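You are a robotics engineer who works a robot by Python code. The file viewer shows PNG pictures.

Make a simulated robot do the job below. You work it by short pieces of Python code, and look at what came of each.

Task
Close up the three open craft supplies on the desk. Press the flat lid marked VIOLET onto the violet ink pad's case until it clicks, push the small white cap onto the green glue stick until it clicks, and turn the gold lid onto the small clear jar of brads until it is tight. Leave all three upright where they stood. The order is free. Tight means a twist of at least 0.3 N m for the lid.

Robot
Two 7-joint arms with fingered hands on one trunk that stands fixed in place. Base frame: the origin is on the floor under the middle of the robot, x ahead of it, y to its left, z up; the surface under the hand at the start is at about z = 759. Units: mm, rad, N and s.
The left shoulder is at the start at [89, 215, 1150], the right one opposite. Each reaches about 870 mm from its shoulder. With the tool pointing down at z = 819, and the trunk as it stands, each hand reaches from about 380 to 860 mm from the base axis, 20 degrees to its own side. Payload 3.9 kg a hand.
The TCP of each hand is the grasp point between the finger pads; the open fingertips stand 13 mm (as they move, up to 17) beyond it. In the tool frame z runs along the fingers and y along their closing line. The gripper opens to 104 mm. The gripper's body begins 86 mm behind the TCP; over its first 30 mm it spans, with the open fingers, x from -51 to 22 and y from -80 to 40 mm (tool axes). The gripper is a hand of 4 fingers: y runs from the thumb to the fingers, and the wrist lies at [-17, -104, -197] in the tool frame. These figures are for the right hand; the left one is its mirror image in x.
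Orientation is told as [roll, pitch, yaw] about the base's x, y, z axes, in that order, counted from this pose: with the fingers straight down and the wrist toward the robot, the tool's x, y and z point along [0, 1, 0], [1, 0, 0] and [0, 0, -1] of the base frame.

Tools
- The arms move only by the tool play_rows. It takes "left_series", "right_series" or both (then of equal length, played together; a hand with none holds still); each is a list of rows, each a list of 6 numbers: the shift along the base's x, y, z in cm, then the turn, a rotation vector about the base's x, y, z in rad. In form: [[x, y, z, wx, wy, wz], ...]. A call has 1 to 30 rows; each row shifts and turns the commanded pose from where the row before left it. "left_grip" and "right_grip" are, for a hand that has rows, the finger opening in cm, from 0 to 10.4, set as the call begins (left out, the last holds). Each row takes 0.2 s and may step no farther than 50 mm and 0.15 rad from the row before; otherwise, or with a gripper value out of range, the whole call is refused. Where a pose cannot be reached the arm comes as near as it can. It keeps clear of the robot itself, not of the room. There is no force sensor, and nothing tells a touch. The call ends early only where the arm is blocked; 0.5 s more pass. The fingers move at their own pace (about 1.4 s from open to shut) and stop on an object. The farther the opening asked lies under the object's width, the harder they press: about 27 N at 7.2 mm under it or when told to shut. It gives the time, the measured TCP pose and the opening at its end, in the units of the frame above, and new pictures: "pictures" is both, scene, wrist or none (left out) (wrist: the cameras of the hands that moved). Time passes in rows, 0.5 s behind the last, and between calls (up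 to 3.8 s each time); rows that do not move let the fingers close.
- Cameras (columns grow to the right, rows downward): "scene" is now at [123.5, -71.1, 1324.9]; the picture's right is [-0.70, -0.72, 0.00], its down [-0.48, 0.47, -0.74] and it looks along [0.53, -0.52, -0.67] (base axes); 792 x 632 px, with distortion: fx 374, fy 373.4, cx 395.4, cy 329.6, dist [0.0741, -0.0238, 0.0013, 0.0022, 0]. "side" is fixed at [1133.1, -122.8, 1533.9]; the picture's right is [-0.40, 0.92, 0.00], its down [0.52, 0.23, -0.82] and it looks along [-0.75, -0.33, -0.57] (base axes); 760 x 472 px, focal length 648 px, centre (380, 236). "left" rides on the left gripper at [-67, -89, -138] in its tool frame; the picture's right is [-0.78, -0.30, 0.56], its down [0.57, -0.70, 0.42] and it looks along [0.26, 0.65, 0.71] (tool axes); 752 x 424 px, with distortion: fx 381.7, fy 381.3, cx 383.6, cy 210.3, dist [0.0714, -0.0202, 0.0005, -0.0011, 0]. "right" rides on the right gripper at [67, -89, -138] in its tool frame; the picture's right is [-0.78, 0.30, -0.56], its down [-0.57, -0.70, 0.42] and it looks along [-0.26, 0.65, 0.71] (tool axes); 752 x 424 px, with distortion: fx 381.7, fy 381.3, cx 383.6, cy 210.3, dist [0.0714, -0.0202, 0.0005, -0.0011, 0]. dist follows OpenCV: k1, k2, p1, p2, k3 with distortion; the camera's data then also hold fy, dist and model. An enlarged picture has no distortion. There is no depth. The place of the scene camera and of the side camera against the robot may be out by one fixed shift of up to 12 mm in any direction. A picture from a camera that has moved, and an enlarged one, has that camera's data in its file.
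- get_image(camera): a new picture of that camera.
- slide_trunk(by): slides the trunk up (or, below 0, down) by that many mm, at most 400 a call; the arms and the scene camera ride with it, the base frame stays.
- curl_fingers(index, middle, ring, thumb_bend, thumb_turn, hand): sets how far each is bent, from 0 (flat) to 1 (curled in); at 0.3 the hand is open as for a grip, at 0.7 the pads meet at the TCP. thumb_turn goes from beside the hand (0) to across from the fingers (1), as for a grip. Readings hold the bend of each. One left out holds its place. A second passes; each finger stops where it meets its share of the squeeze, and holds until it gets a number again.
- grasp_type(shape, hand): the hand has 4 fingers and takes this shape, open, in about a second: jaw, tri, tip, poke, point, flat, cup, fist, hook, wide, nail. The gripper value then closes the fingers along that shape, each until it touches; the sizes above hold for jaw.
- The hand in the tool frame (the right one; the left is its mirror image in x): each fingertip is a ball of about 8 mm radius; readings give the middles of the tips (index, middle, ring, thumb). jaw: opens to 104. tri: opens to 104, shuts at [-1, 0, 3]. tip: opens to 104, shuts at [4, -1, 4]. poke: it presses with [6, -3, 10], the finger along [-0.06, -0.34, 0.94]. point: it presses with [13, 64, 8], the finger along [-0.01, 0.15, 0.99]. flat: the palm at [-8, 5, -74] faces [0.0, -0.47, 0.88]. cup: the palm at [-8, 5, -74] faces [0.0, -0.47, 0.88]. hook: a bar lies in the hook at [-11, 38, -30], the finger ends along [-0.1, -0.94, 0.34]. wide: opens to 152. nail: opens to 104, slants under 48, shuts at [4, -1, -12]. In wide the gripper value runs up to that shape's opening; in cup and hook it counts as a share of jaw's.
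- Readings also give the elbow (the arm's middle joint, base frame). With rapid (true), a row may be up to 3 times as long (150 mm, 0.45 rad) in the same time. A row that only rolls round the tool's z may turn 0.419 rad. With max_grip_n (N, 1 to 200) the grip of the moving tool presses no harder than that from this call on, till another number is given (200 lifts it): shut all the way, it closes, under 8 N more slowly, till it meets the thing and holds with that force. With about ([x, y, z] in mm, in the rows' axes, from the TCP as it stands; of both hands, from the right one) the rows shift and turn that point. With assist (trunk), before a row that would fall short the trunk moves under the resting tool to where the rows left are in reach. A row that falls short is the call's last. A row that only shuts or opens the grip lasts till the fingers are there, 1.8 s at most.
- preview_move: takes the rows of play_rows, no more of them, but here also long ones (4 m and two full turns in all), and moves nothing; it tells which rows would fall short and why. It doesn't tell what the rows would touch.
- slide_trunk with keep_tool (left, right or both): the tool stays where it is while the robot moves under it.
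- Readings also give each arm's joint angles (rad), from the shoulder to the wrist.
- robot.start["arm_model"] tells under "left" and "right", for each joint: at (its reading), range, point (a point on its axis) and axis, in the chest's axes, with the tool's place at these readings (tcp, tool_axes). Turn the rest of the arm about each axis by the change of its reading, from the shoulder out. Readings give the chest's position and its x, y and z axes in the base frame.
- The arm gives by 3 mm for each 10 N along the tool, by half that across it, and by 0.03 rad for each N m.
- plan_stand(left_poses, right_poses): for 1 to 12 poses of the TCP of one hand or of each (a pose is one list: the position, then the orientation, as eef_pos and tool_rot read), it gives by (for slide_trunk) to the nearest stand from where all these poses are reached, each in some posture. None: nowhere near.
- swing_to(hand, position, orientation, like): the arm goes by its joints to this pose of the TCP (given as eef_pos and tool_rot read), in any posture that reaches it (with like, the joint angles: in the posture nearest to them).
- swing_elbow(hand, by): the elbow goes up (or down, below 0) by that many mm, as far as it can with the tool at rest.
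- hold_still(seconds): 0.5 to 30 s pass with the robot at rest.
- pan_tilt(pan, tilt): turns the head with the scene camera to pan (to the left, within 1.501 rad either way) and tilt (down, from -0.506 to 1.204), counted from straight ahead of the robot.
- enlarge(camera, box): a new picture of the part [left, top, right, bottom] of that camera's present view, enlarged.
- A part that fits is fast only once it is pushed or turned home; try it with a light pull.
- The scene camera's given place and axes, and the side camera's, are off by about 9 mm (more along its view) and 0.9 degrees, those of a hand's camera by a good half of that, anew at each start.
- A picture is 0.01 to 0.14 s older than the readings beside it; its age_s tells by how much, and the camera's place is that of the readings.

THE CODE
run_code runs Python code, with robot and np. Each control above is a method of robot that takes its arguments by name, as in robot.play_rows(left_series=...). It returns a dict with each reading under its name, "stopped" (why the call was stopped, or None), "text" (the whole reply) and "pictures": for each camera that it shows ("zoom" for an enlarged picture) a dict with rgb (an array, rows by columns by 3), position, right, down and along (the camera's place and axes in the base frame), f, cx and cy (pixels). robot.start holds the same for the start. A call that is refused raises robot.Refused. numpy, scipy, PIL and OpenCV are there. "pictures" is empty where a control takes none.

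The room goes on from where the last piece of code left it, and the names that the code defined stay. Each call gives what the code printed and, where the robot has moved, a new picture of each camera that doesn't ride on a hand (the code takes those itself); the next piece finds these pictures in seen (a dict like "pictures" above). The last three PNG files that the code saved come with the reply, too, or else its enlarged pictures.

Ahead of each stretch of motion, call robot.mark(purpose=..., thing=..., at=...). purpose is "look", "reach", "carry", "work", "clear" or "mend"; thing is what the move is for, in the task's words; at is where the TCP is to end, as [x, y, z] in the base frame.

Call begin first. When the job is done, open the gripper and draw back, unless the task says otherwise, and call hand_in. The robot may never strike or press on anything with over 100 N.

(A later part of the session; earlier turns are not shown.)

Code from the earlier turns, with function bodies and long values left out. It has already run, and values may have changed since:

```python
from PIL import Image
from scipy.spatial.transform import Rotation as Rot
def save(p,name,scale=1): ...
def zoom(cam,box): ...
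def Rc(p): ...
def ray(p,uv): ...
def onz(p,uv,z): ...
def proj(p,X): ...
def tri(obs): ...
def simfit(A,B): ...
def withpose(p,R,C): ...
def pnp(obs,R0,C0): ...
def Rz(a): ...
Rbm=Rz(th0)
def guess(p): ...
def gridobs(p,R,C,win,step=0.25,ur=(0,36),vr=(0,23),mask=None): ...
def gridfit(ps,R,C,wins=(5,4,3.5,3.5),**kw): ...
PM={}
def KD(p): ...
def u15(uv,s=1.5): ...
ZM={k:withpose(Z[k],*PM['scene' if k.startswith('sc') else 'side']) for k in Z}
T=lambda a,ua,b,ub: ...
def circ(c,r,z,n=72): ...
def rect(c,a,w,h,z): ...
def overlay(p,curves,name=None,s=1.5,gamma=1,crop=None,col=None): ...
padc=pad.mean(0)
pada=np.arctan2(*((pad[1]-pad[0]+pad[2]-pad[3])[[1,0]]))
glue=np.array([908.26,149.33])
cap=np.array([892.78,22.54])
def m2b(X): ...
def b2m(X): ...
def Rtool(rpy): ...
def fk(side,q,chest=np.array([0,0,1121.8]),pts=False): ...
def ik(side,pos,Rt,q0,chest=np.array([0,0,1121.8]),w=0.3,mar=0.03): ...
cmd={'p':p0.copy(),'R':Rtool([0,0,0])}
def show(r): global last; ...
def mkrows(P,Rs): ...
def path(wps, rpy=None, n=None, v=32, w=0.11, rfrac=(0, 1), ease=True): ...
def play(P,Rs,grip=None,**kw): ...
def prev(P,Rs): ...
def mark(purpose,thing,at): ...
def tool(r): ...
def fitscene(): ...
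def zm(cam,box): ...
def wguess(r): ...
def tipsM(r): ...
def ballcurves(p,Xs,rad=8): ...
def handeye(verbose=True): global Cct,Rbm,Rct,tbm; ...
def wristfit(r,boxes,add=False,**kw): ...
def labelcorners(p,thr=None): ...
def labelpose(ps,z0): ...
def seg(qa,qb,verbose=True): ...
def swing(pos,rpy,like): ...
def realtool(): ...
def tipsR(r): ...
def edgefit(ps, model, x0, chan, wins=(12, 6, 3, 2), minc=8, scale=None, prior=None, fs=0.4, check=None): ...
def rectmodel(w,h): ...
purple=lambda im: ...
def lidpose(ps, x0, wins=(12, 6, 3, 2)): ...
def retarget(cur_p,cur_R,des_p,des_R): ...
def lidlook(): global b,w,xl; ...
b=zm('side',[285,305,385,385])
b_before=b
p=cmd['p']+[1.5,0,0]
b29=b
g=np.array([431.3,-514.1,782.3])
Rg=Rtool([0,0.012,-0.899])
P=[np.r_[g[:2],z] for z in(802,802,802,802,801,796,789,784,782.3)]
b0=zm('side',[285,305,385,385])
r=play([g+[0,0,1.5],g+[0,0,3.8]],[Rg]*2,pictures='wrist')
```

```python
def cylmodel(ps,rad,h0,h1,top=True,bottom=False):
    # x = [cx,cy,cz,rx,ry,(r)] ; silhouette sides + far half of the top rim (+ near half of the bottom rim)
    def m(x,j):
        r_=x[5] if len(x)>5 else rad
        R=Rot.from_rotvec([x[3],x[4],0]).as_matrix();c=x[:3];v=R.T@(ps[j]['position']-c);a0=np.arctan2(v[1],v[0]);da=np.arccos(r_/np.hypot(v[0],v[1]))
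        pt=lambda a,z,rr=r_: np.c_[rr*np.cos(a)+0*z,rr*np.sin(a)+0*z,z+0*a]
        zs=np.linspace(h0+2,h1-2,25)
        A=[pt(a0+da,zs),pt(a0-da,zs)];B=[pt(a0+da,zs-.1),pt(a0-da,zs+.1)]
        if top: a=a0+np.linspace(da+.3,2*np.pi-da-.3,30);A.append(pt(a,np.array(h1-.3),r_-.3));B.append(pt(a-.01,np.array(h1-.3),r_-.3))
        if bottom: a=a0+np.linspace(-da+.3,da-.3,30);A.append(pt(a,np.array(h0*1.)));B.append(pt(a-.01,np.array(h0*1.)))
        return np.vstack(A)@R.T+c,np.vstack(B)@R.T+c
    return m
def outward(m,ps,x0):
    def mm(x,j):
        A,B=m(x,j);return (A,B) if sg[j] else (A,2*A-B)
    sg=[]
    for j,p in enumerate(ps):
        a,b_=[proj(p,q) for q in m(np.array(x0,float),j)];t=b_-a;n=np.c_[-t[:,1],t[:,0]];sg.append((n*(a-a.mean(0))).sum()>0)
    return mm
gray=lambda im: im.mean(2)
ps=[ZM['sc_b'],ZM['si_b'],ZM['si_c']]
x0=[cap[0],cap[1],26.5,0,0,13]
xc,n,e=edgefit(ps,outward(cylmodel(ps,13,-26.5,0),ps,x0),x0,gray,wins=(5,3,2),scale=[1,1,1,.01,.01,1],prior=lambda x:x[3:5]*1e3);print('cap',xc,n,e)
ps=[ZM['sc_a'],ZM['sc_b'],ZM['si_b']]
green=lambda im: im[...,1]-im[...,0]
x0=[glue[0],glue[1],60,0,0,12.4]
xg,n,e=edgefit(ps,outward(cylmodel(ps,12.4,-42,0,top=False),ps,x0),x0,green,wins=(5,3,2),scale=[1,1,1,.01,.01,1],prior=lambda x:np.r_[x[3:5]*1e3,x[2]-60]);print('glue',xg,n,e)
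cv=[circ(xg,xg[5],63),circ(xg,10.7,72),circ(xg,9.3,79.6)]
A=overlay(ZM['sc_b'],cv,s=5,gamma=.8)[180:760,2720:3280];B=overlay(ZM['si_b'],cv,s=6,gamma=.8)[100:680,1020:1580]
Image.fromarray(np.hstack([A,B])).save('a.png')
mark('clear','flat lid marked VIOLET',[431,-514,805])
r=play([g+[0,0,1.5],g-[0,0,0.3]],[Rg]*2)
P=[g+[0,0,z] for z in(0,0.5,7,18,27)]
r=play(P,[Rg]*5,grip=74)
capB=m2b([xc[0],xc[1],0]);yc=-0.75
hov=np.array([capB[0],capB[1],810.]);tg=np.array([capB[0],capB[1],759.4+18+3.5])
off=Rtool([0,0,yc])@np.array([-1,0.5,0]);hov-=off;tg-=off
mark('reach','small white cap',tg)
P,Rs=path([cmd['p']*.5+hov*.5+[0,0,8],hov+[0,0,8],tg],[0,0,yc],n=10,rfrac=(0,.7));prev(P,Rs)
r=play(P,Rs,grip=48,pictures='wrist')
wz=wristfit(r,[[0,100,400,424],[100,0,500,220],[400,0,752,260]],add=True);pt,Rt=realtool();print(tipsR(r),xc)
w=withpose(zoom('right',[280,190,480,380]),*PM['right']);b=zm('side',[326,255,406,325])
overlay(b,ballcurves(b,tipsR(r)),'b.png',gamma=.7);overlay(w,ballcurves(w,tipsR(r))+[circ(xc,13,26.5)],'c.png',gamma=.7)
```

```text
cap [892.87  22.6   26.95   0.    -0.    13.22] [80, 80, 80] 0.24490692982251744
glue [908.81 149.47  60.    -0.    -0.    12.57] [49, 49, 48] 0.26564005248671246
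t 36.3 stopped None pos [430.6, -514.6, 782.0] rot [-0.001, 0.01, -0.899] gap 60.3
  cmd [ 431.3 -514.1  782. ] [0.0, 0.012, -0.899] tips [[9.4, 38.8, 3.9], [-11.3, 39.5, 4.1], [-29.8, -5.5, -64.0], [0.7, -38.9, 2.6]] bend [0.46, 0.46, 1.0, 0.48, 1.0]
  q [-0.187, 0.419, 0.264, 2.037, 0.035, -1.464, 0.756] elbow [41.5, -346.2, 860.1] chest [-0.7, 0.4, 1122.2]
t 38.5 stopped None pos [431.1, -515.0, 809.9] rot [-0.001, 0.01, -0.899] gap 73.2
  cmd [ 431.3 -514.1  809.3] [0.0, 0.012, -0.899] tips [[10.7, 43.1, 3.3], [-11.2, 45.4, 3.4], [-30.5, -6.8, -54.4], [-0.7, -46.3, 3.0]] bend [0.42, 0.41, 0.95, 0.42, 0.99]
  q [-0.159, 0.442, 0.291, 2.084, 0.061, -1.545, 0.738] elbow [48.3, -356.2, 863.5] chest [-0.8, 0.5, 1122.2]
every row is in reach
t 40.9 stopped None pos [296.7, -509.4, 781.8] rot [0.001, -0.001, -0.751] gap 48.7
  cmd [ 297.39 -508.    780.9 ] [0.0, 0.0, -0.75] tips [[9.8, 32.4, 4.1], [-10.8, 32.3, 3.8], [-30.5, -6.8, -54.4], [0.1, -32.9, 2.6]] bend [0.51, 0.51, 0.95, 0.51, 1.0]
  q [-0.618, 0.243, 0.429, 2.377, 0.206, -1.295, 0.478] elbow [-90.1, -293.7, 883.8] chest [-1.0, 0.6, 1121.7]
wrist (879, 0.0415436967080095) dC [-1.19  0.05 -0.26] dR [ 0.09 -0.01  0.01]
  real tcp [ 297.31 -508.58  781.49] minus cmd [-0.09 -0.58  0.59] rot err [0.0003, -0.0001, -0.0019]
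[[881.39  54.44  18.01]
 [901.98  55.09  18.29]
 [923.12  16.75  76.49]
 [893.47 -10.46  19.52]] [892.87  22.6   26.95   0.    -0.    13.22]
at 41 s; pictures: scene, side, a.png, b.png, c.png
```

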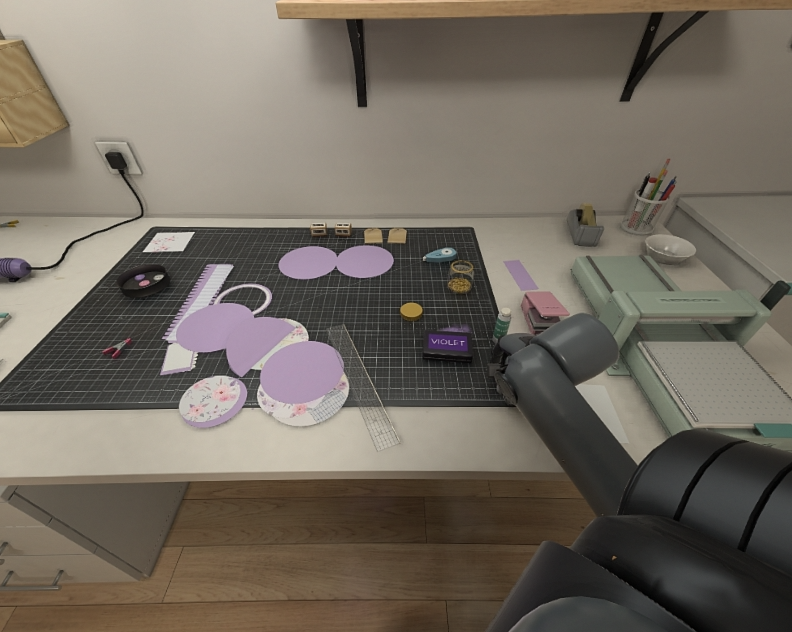

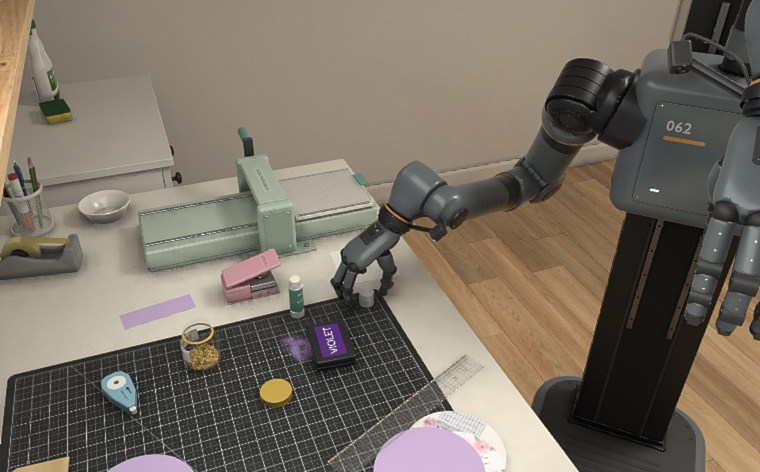

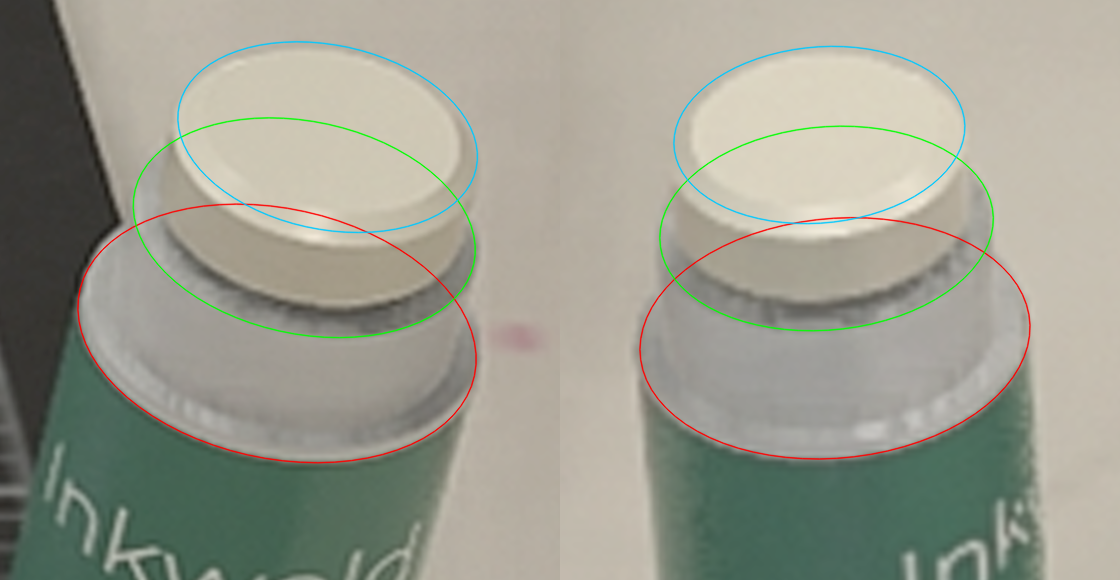

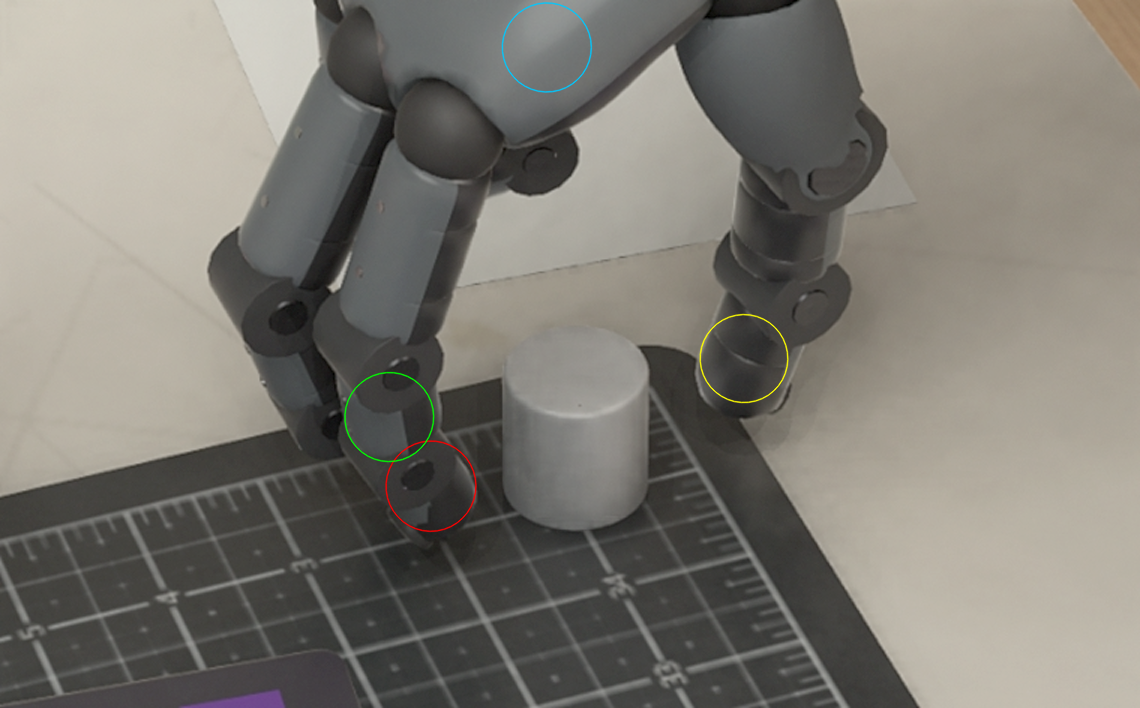

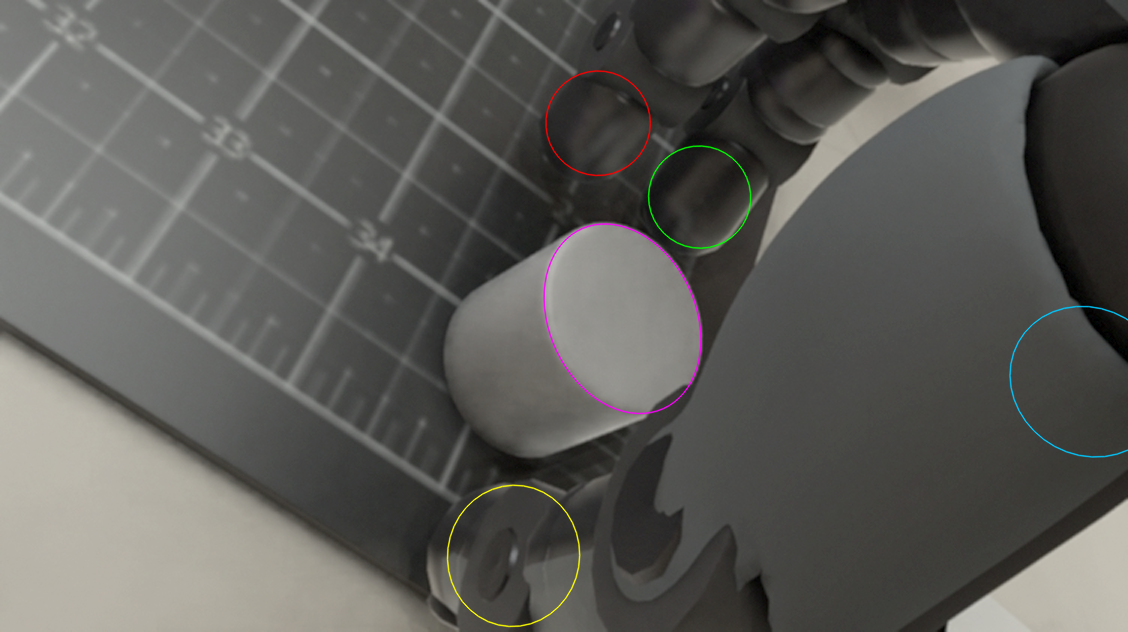

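```python
glue=np.array([908.6,149.45])
g=cmd['p'].copy();Rg=cmd['R']
r=play([g],[Rg],grip=0,max_grip_n=16,pictures='wrist')
wz=wristfit(r,[[0,100,400,424],[100,0,500,220],[400,0,752,260]]);pt,Rt=realtool();print(tipsR(r))
w=withpose(zoom('right',[280,190,480,380]),*PM['right']);b=zm('side',[326,255,406,325])
cv=[circ(xc,13,26.5),circ(xc,13,0)]
overlay(b,cv,'b.png',gamma=.7);overlay(w,cv,'c.png',gamma=.7)
```

```text
t 42.6 stopped None pos [296.9, -509.6, 781.9] rot [0.001, -0.001, -0.751] gap 18.6
  cmd [ 297.39 -508.    780.9 ] [0.0, 0.0, -0.75] tips [[7.5, 15.9, 4.1], [-11.4, 14.8, 3.9], [-30.3, -7.0, -55.6], [-0.4, -20.5, 2.8]] bend [0.64, 0.65, 0.96, 0.61, 1.0]
  q [-0.618, 0.243, 0.429, 2.379, 0.206, -1.295, 0.478] elbow [-90.1, -293.7, 883.8] chest [-0.9, 0.4, 1121.7]
wrist (899, 0.04147071041131358) dC [-1.26 -0.06 -0.22] dR [ 0.09 -0.04  0.02]
  real tcp [ 297.46 -508.72  781.68] minus cmd [ 0.07 -0.72  0.78] rot err [-0.0002, -0.0, -0.0019]
[[884.28  38.24  18.2 ]
 [903.21  37.84  18.4 ]
 [922.89  16.74  77.9 ]
 [893.5    2.16  19.5 ]]
at 43 s; pictures: scene, side, b.png, c.png
```

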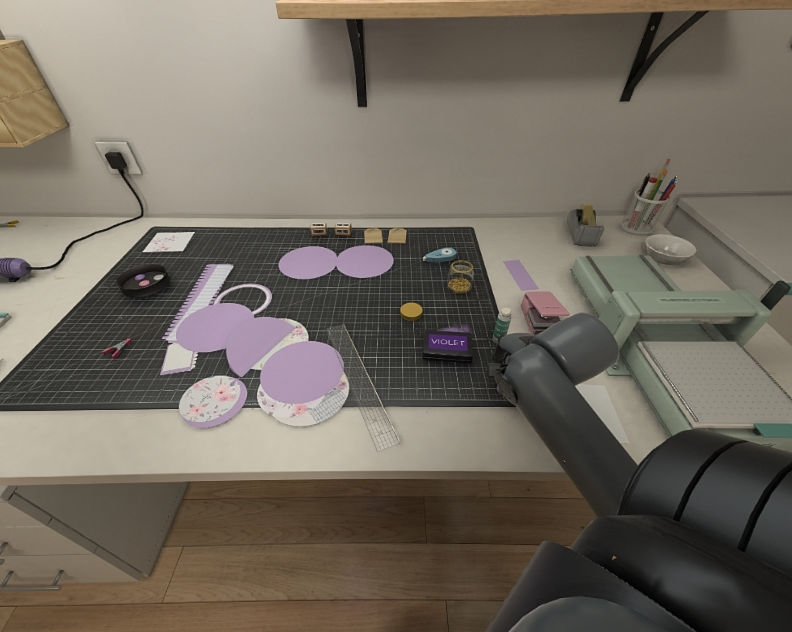

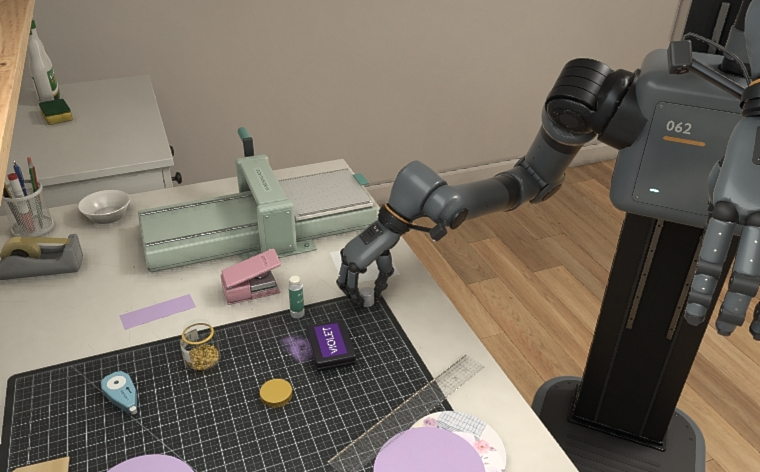

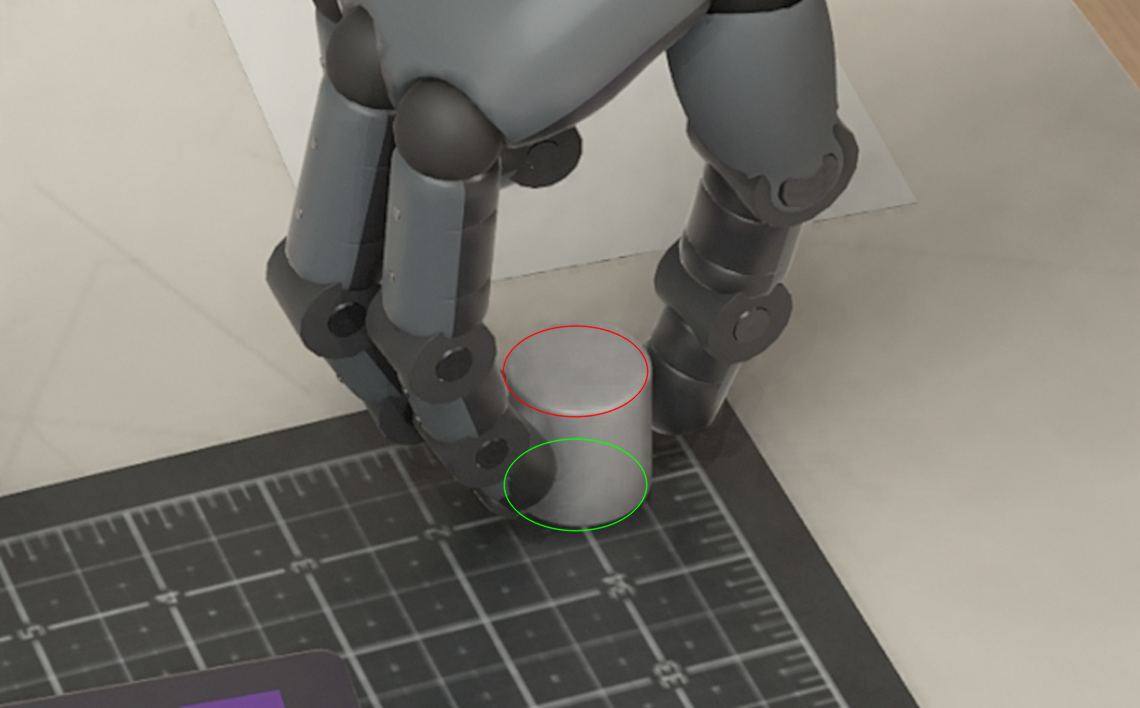

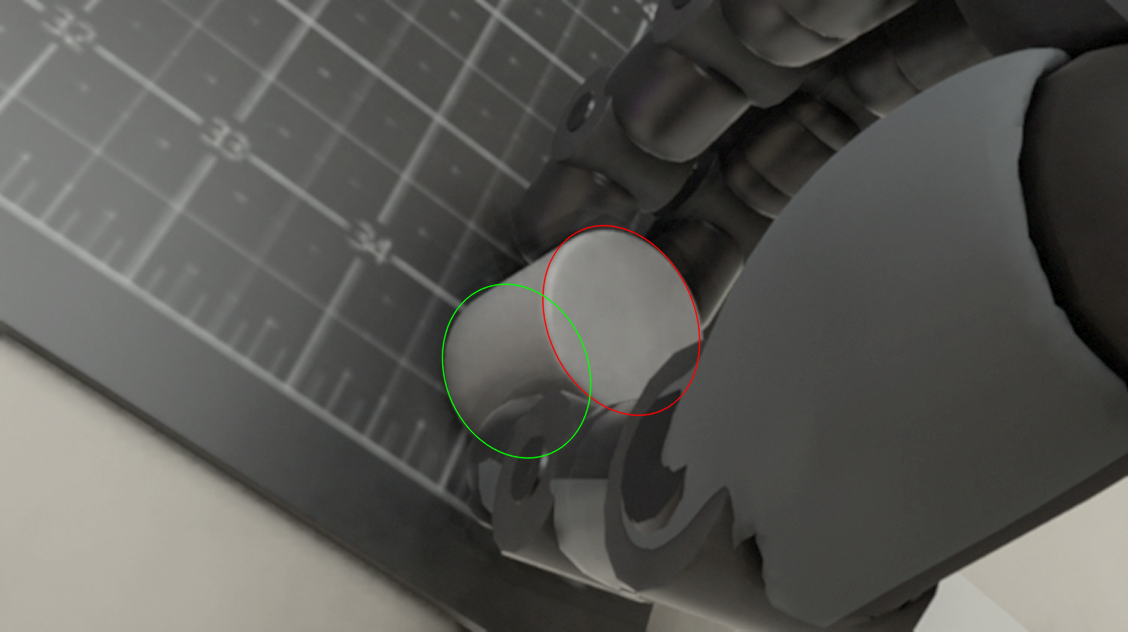

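```python
wcap0=w
tg=g+Rbm@np.array([glue[0]-892.9,glue[1]-22.1,85.0])
mark('carry','small white cap',tg-[0,0,22])
mid=g*.65+tg*.35;mid[2]=tg[2]+14
P,Rs=path([g+[0,0,40],mid,tg+[0,0,18],tg],n=12);prev(P,Rs)
print(np.array([b2m(x)-b2m(g)+[892.9,22.1,0] for x in P]))
r=play(P,Rs,pictures='wrist')
wz=wristfit(r,[[0,100,400,424],[100,0,500,220],[400,0,752,260]],add=True);pt,Rt=realtool();print(tipsR(r))
w=withpose(zoom('right',[250,200,470,400]),*PM['right']);b=zm('side',[256,240,336,322])
cv=[circ(glue,13,85+26.5),circ(glue,13,85),circ(glue,12.5,63)]
overlay(b,cv,'b.png',s=2,gamma=.7);overlay(w,cv,'c.png',s=2,gamma=.7)
```

```text
every row is in reach
[[892.9   22.1    4.35]
 [892.92  22.23  17.41]
 [893.37  25.85  37.88]
 [894.54  35.31  56.43]
 [896.04  47.46  73.34]
 [897.94  62.9   87.18]
 [900.23  81.49  96.28]
 [902.73 101.75 100.54]
 [905.28 122.46 101.37]
 [907.81 143.02  99.3 ]
 [908.6  149.45  89.35]
 [908.6  149.45  85.  ]]
t 45.5 stopped None pos [376.4, -610.0, 866.4] rot [0.001, -0.003, -0.751] gap 16.9
  cmd [ 376.04 -609.37  865.92] [0.0, 0.0, -0.75] tips [[7.5, 15.9, 4.1], [-11.4, 14.8, 3.9], [-29.6, -5.6, -63.8], [0.2, -19.5, 3.8]] bend [0.64, 0.65, 1.0, 0.61, 1.0]
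  q [-0.278, 0.62, 0.625, 2.072, 0.473, -1.494, 0.45] elbow [15.6, -403.5, 901.3] chest [-0.9, 0.5, 1121.7]
wrist (1358, 0.03278280273888013) dC [0.26 0.14 0.  ] dR [ 0.15 -0.    0.02]
  real tcp [ 375.87 -610.22  866.29] minus cmd [-0.16 -0.85  0.37] rot err [-0.0007, -0.0007, -0.0022]
[[900.24 165.53 102.8 ]
 [919.17 165.11 102.99]
 [938.11 145.33 170.67]
 [908.82 130.41 103.07]]
at 46 s; pictures: scene, side, b.png, c.png
```

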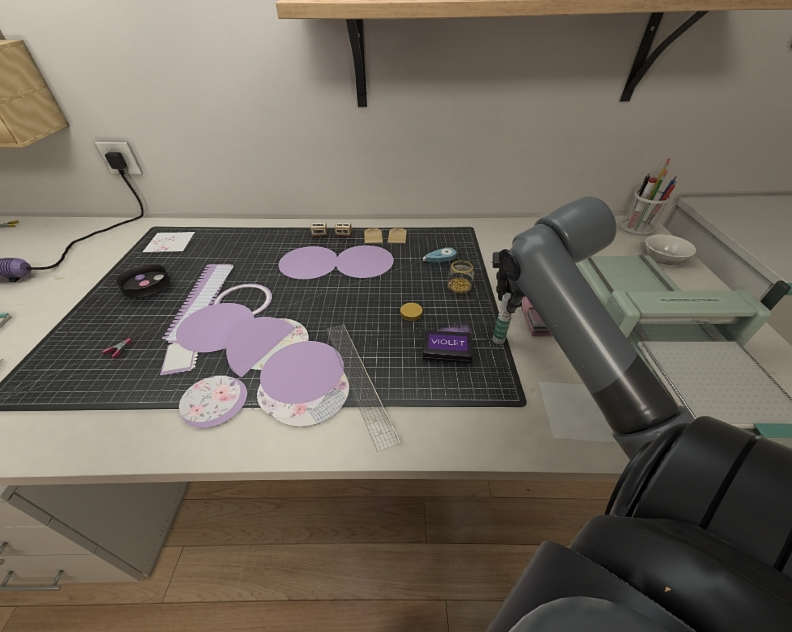

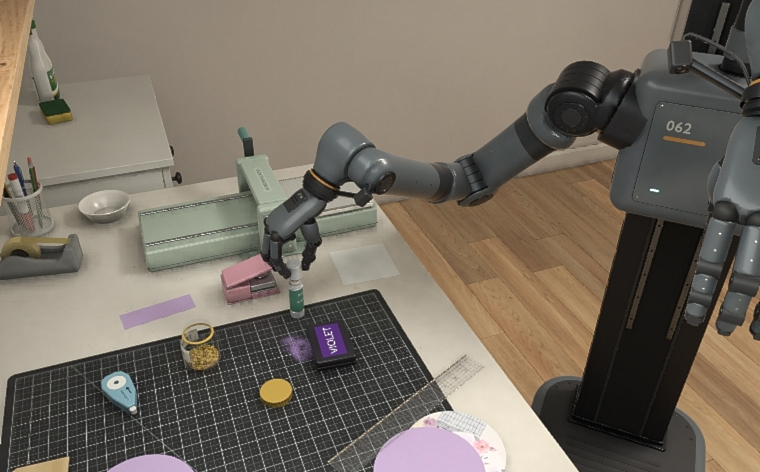

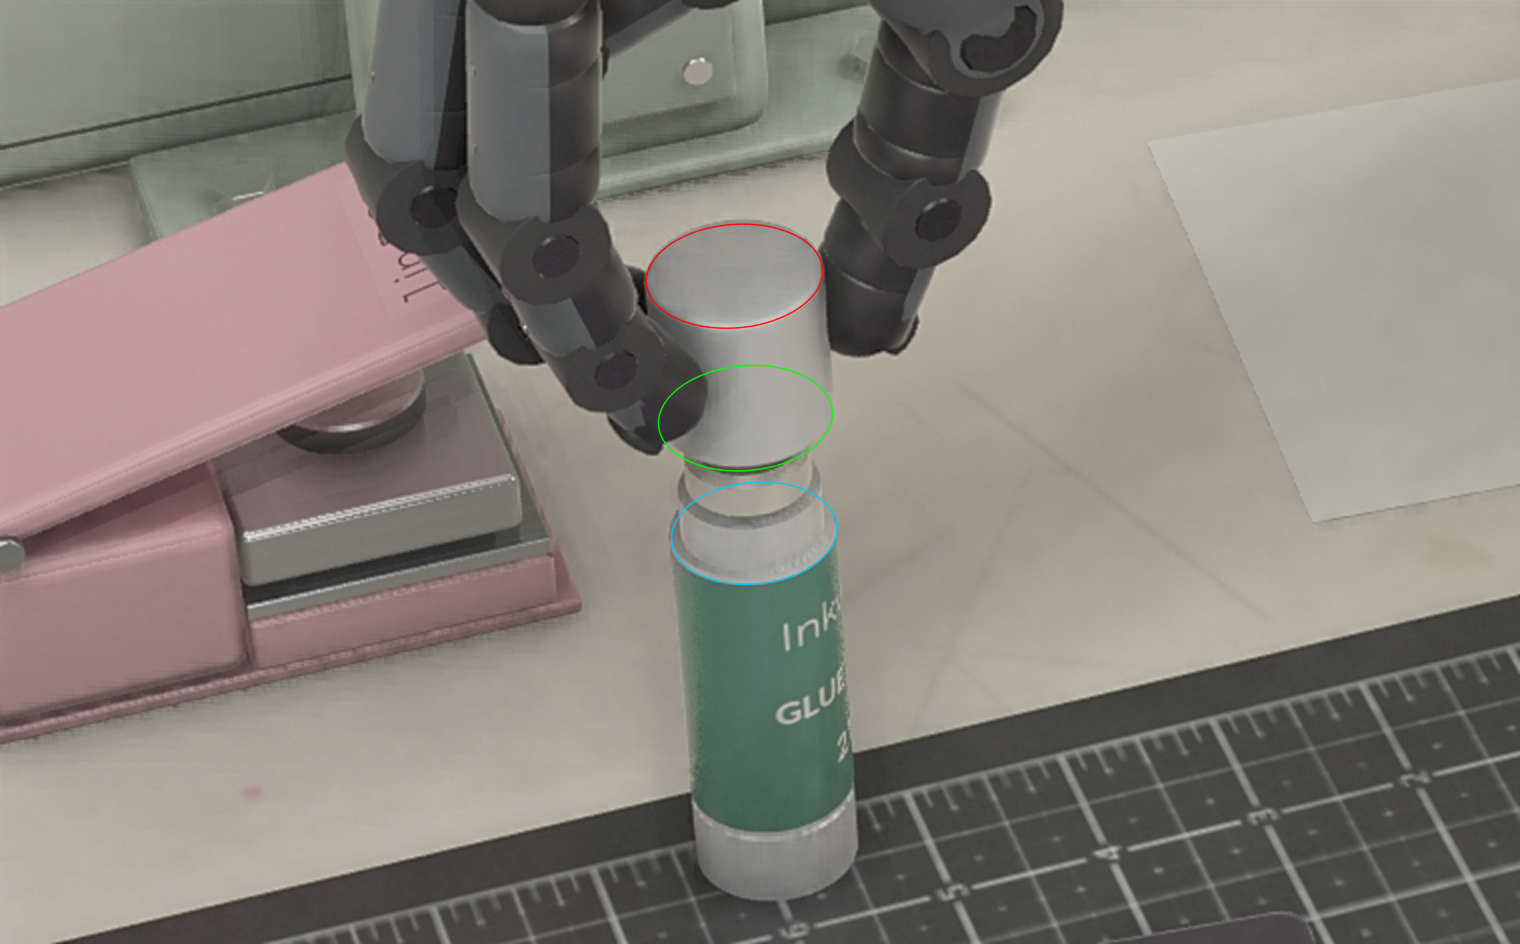

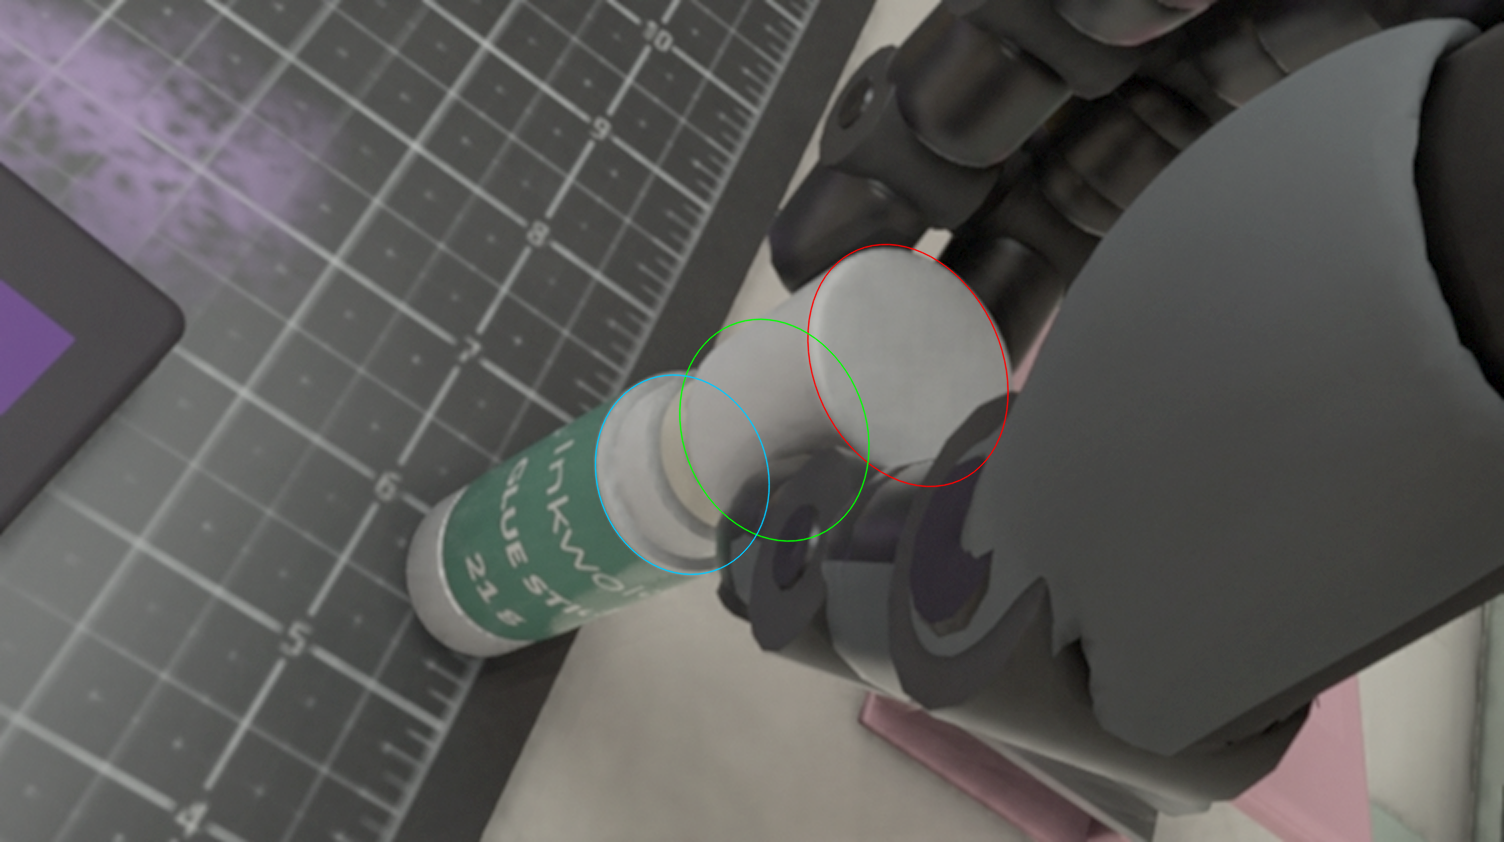

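```python
print(fitscene())
a=zm('scene',[470,285,545,350]);overlay(a,cv,'a.png',gamma=.6)
t0=cmd['p']+Rbm@np.array([-0.55,0.0,0])
mark('work','small white cap',t0-[0,0,22])
P=[t0-[0,0,z] for z in(2,6,10,13.5,17,19.5,21.5)]
r=play(P,[Rg]*len(P),pictures='wrist')
def caplook(zb):
    global w,b
    wz=wristfit(r,[[0,100,400,424],[100,0,500,220],[400,0,752,260]]);pt,Rt=realtool();print(tipsR(r))
    w=withpose(zoom('right',[250,200,470,400]),*PM['right']);b=zm('side',[256,240,336,322])
    cv=[circ(glue,13,zb+26.5),circ(glue,13,zb),circ(glue,12,0)]
    overlay(b,cv,'b.png',s=2,gamma=.7);overlay(w,cv,'c.png',s=2,gamma=.7)
caplook(63.5)
```

```text
(array([ 700.83, -396.05,  547.62]), (5701, 0.020789703447104884))
t 47.3 stopped None pos [376.2, -609.1, 844.6] rot [0.001, -0.003, -0.751] gap 16.8
  cmd [ 376.43 -608.98  844.42] [0.0, 0.0, -0.75] tips [[7.5, 15.9, 4.1], [-11.0, 14.1, 3.5], [-29.6, -5.6, -63.8], [0.2, -19.5, 3.8]] bend [0.64, 0.65, 1.0, 0.61, 1.0]
  q [-0.291, 0.59, 0.599, 2.053, 0.443, -1.442, 0.447] elbow [9.5, -395.8, 895.1] chest [-0.9, 0.5, 1121.7]
wrist (1230, 0.035302038511695735) dC [0.42 0.54 0.74] dR [ 0.15 -0.03  0.01]
  real tcp [ 375.82 -609.78  845.28] minus cmd [-0.61 -0.8   0.85] rot err [-0.0011, -0.0008, -0.0026]
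[[899.98 165.18  81.79]
 [918.53 164.04  82.39]
 [937.82 144.94 149.67]
 [908.54 130.06  82.05]]
at 47 s; pictures: scene, side, a.png, b.png, c.png
```

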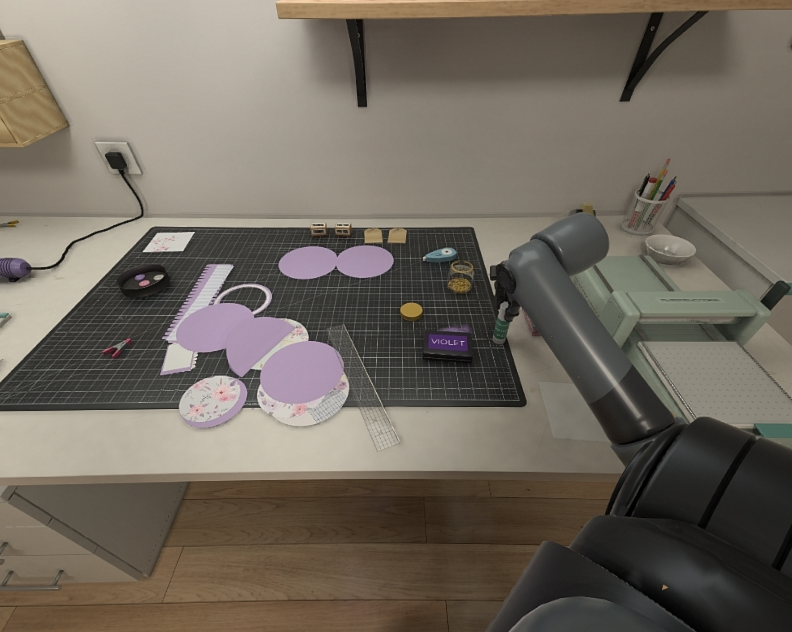

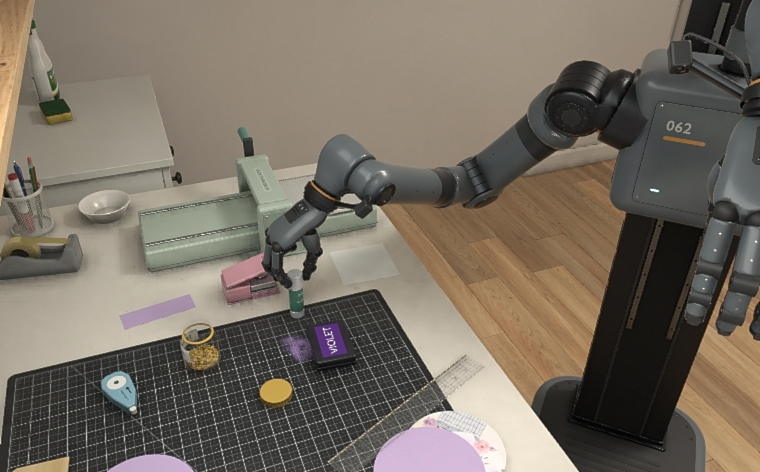

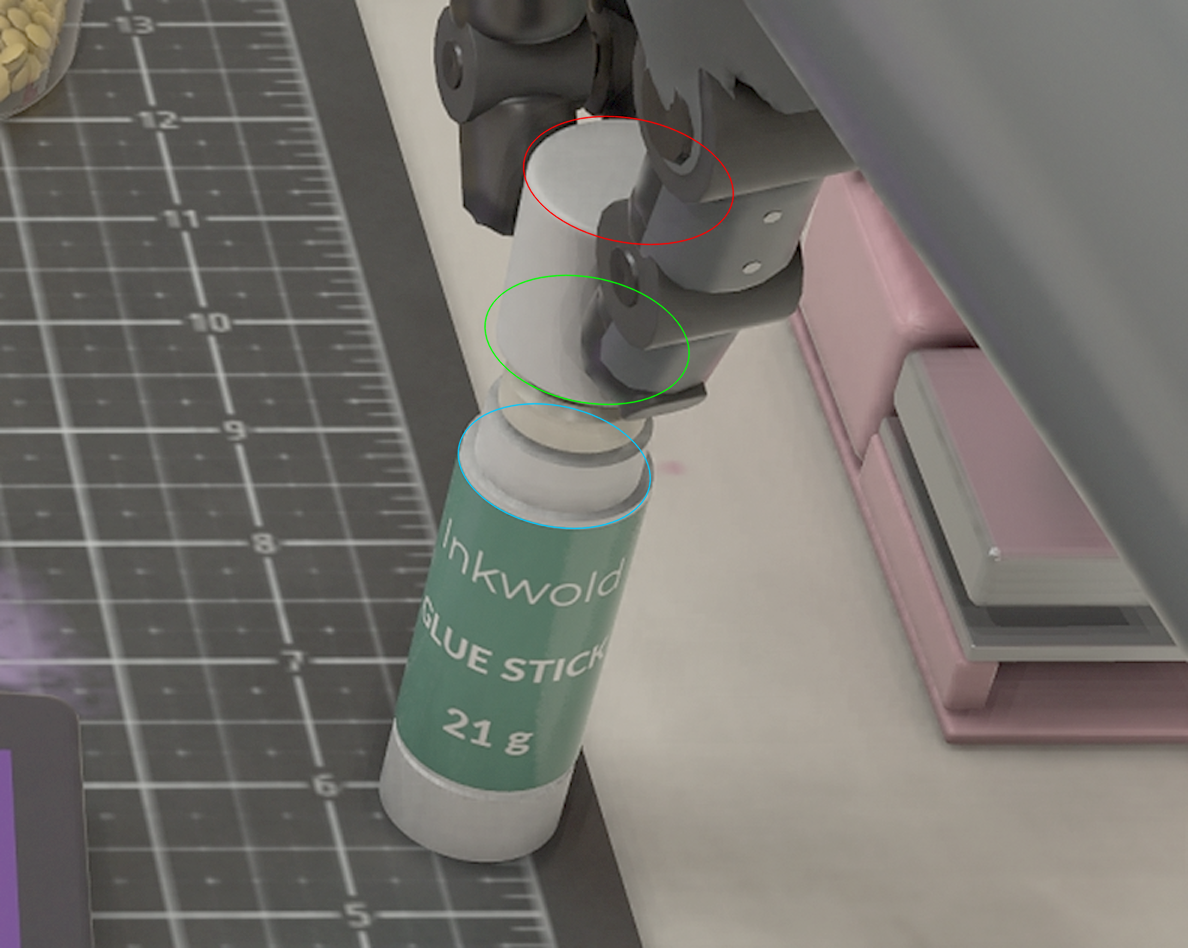

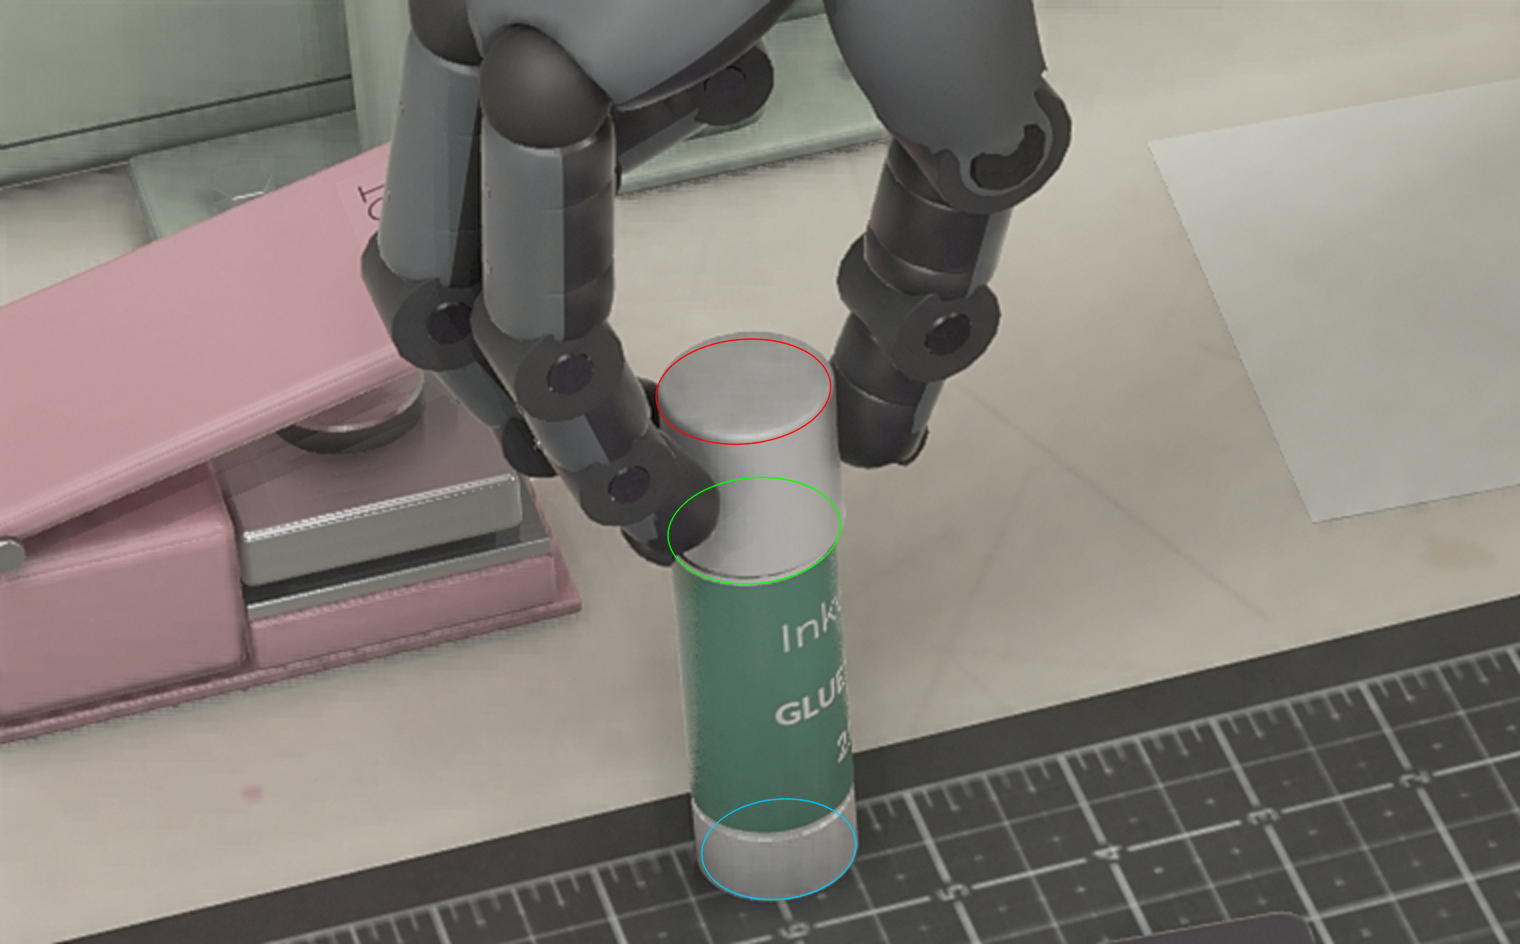

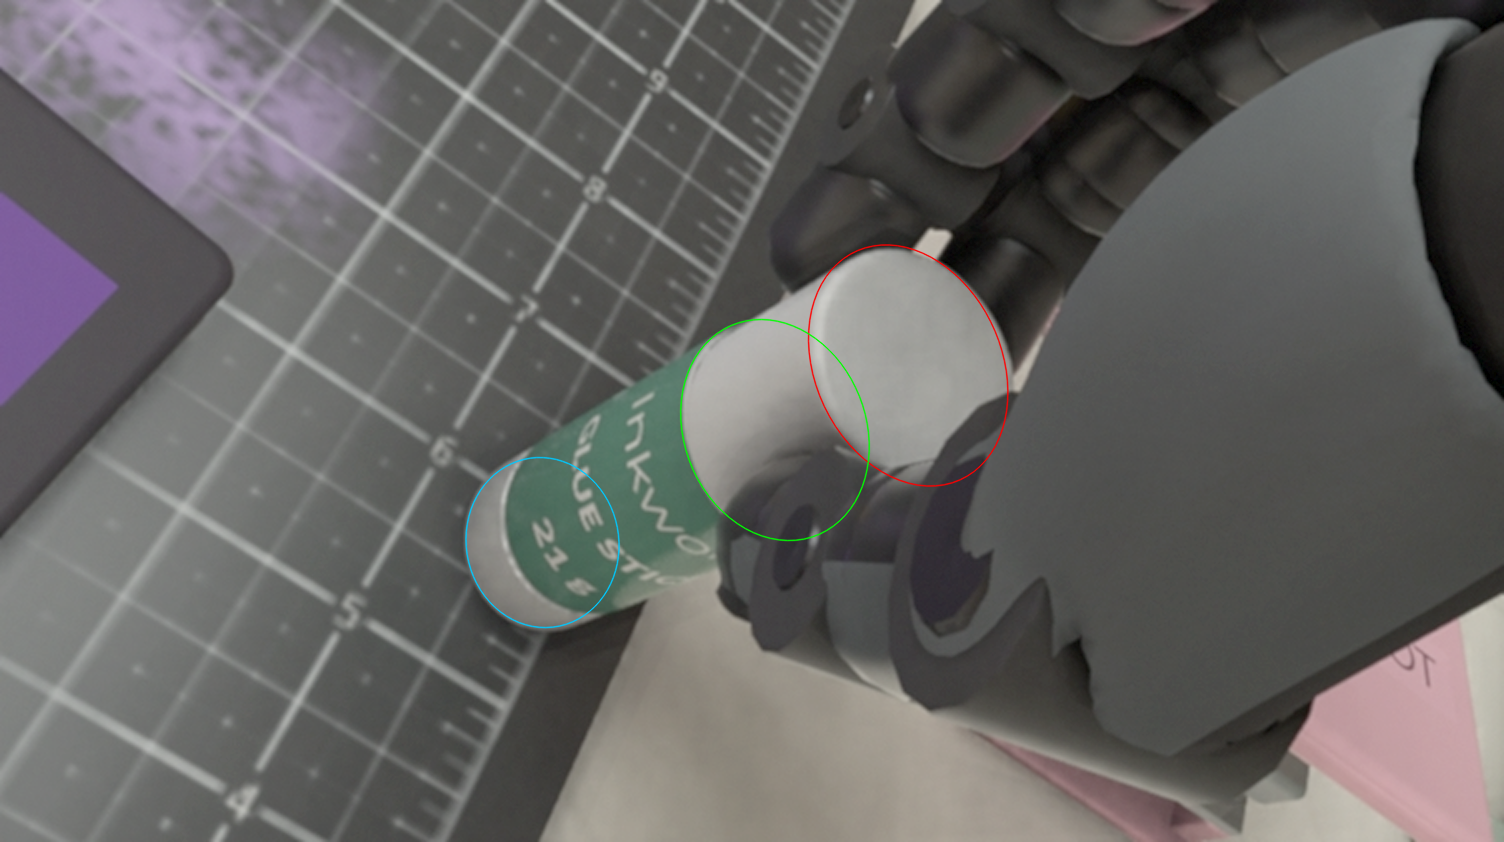

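```python
t1=cmd['p'].copy();bprev=b
P=[t1-[0,0,z] for z in(0,1.5,3.5,5.5,7.5,7.5)]
r=play(P,[Rg]*len(P),grip=0,max_grip_n=27,pictures='wrist')
caplook(63.5)
Image.fromarray(np.hstack([overlay(x,[],s=3,gamma=.7)[400:1400,900:1450] for x in(bprev,b)])).save('a.png')
```

```text
t 48.5 stopped None pos [376.4, -609.1, 844.4] rot [0.0, -0.01, -0.749] gap 14.5
  cmd [ 376.43 -608.98  836.92] [0.0, 0.0, -0.75] tips [[8.3, 14.0, 4.2], [-11.0, 14.1, 3.5], [-30.2, -4.2, -64.5], [0.2, -19.5, 3.8]] bend [0.65, 0.66, 1.0, 0.61, 1.0]
  q [-0.293, 0.585, 0.593, 2.051, 0.435, -1.429, 0.447] elbow [7.4, -393.2, 897.9] chest [-0.6, 0.4, 1122.8]
wrist (1245, 0.034462989322211826) dC [-0.21  0.15 -0.01] dR [ 0.11 -0.14 -0.11]
  real tcp [ 376.2  -609.26  844.5 ] minus cmd [-0.23 -0.28  7.57] rot err [-0.0078, -0.0069, -0.0025]
[[898.6  163.19  81.03]
 [917.89 163.97  81.75]
 [937.7  145.68 149.57]
 [907.9  130.    81.09]]
at 49 s; pictures: scene, side, b.png, c.png, a.png
```

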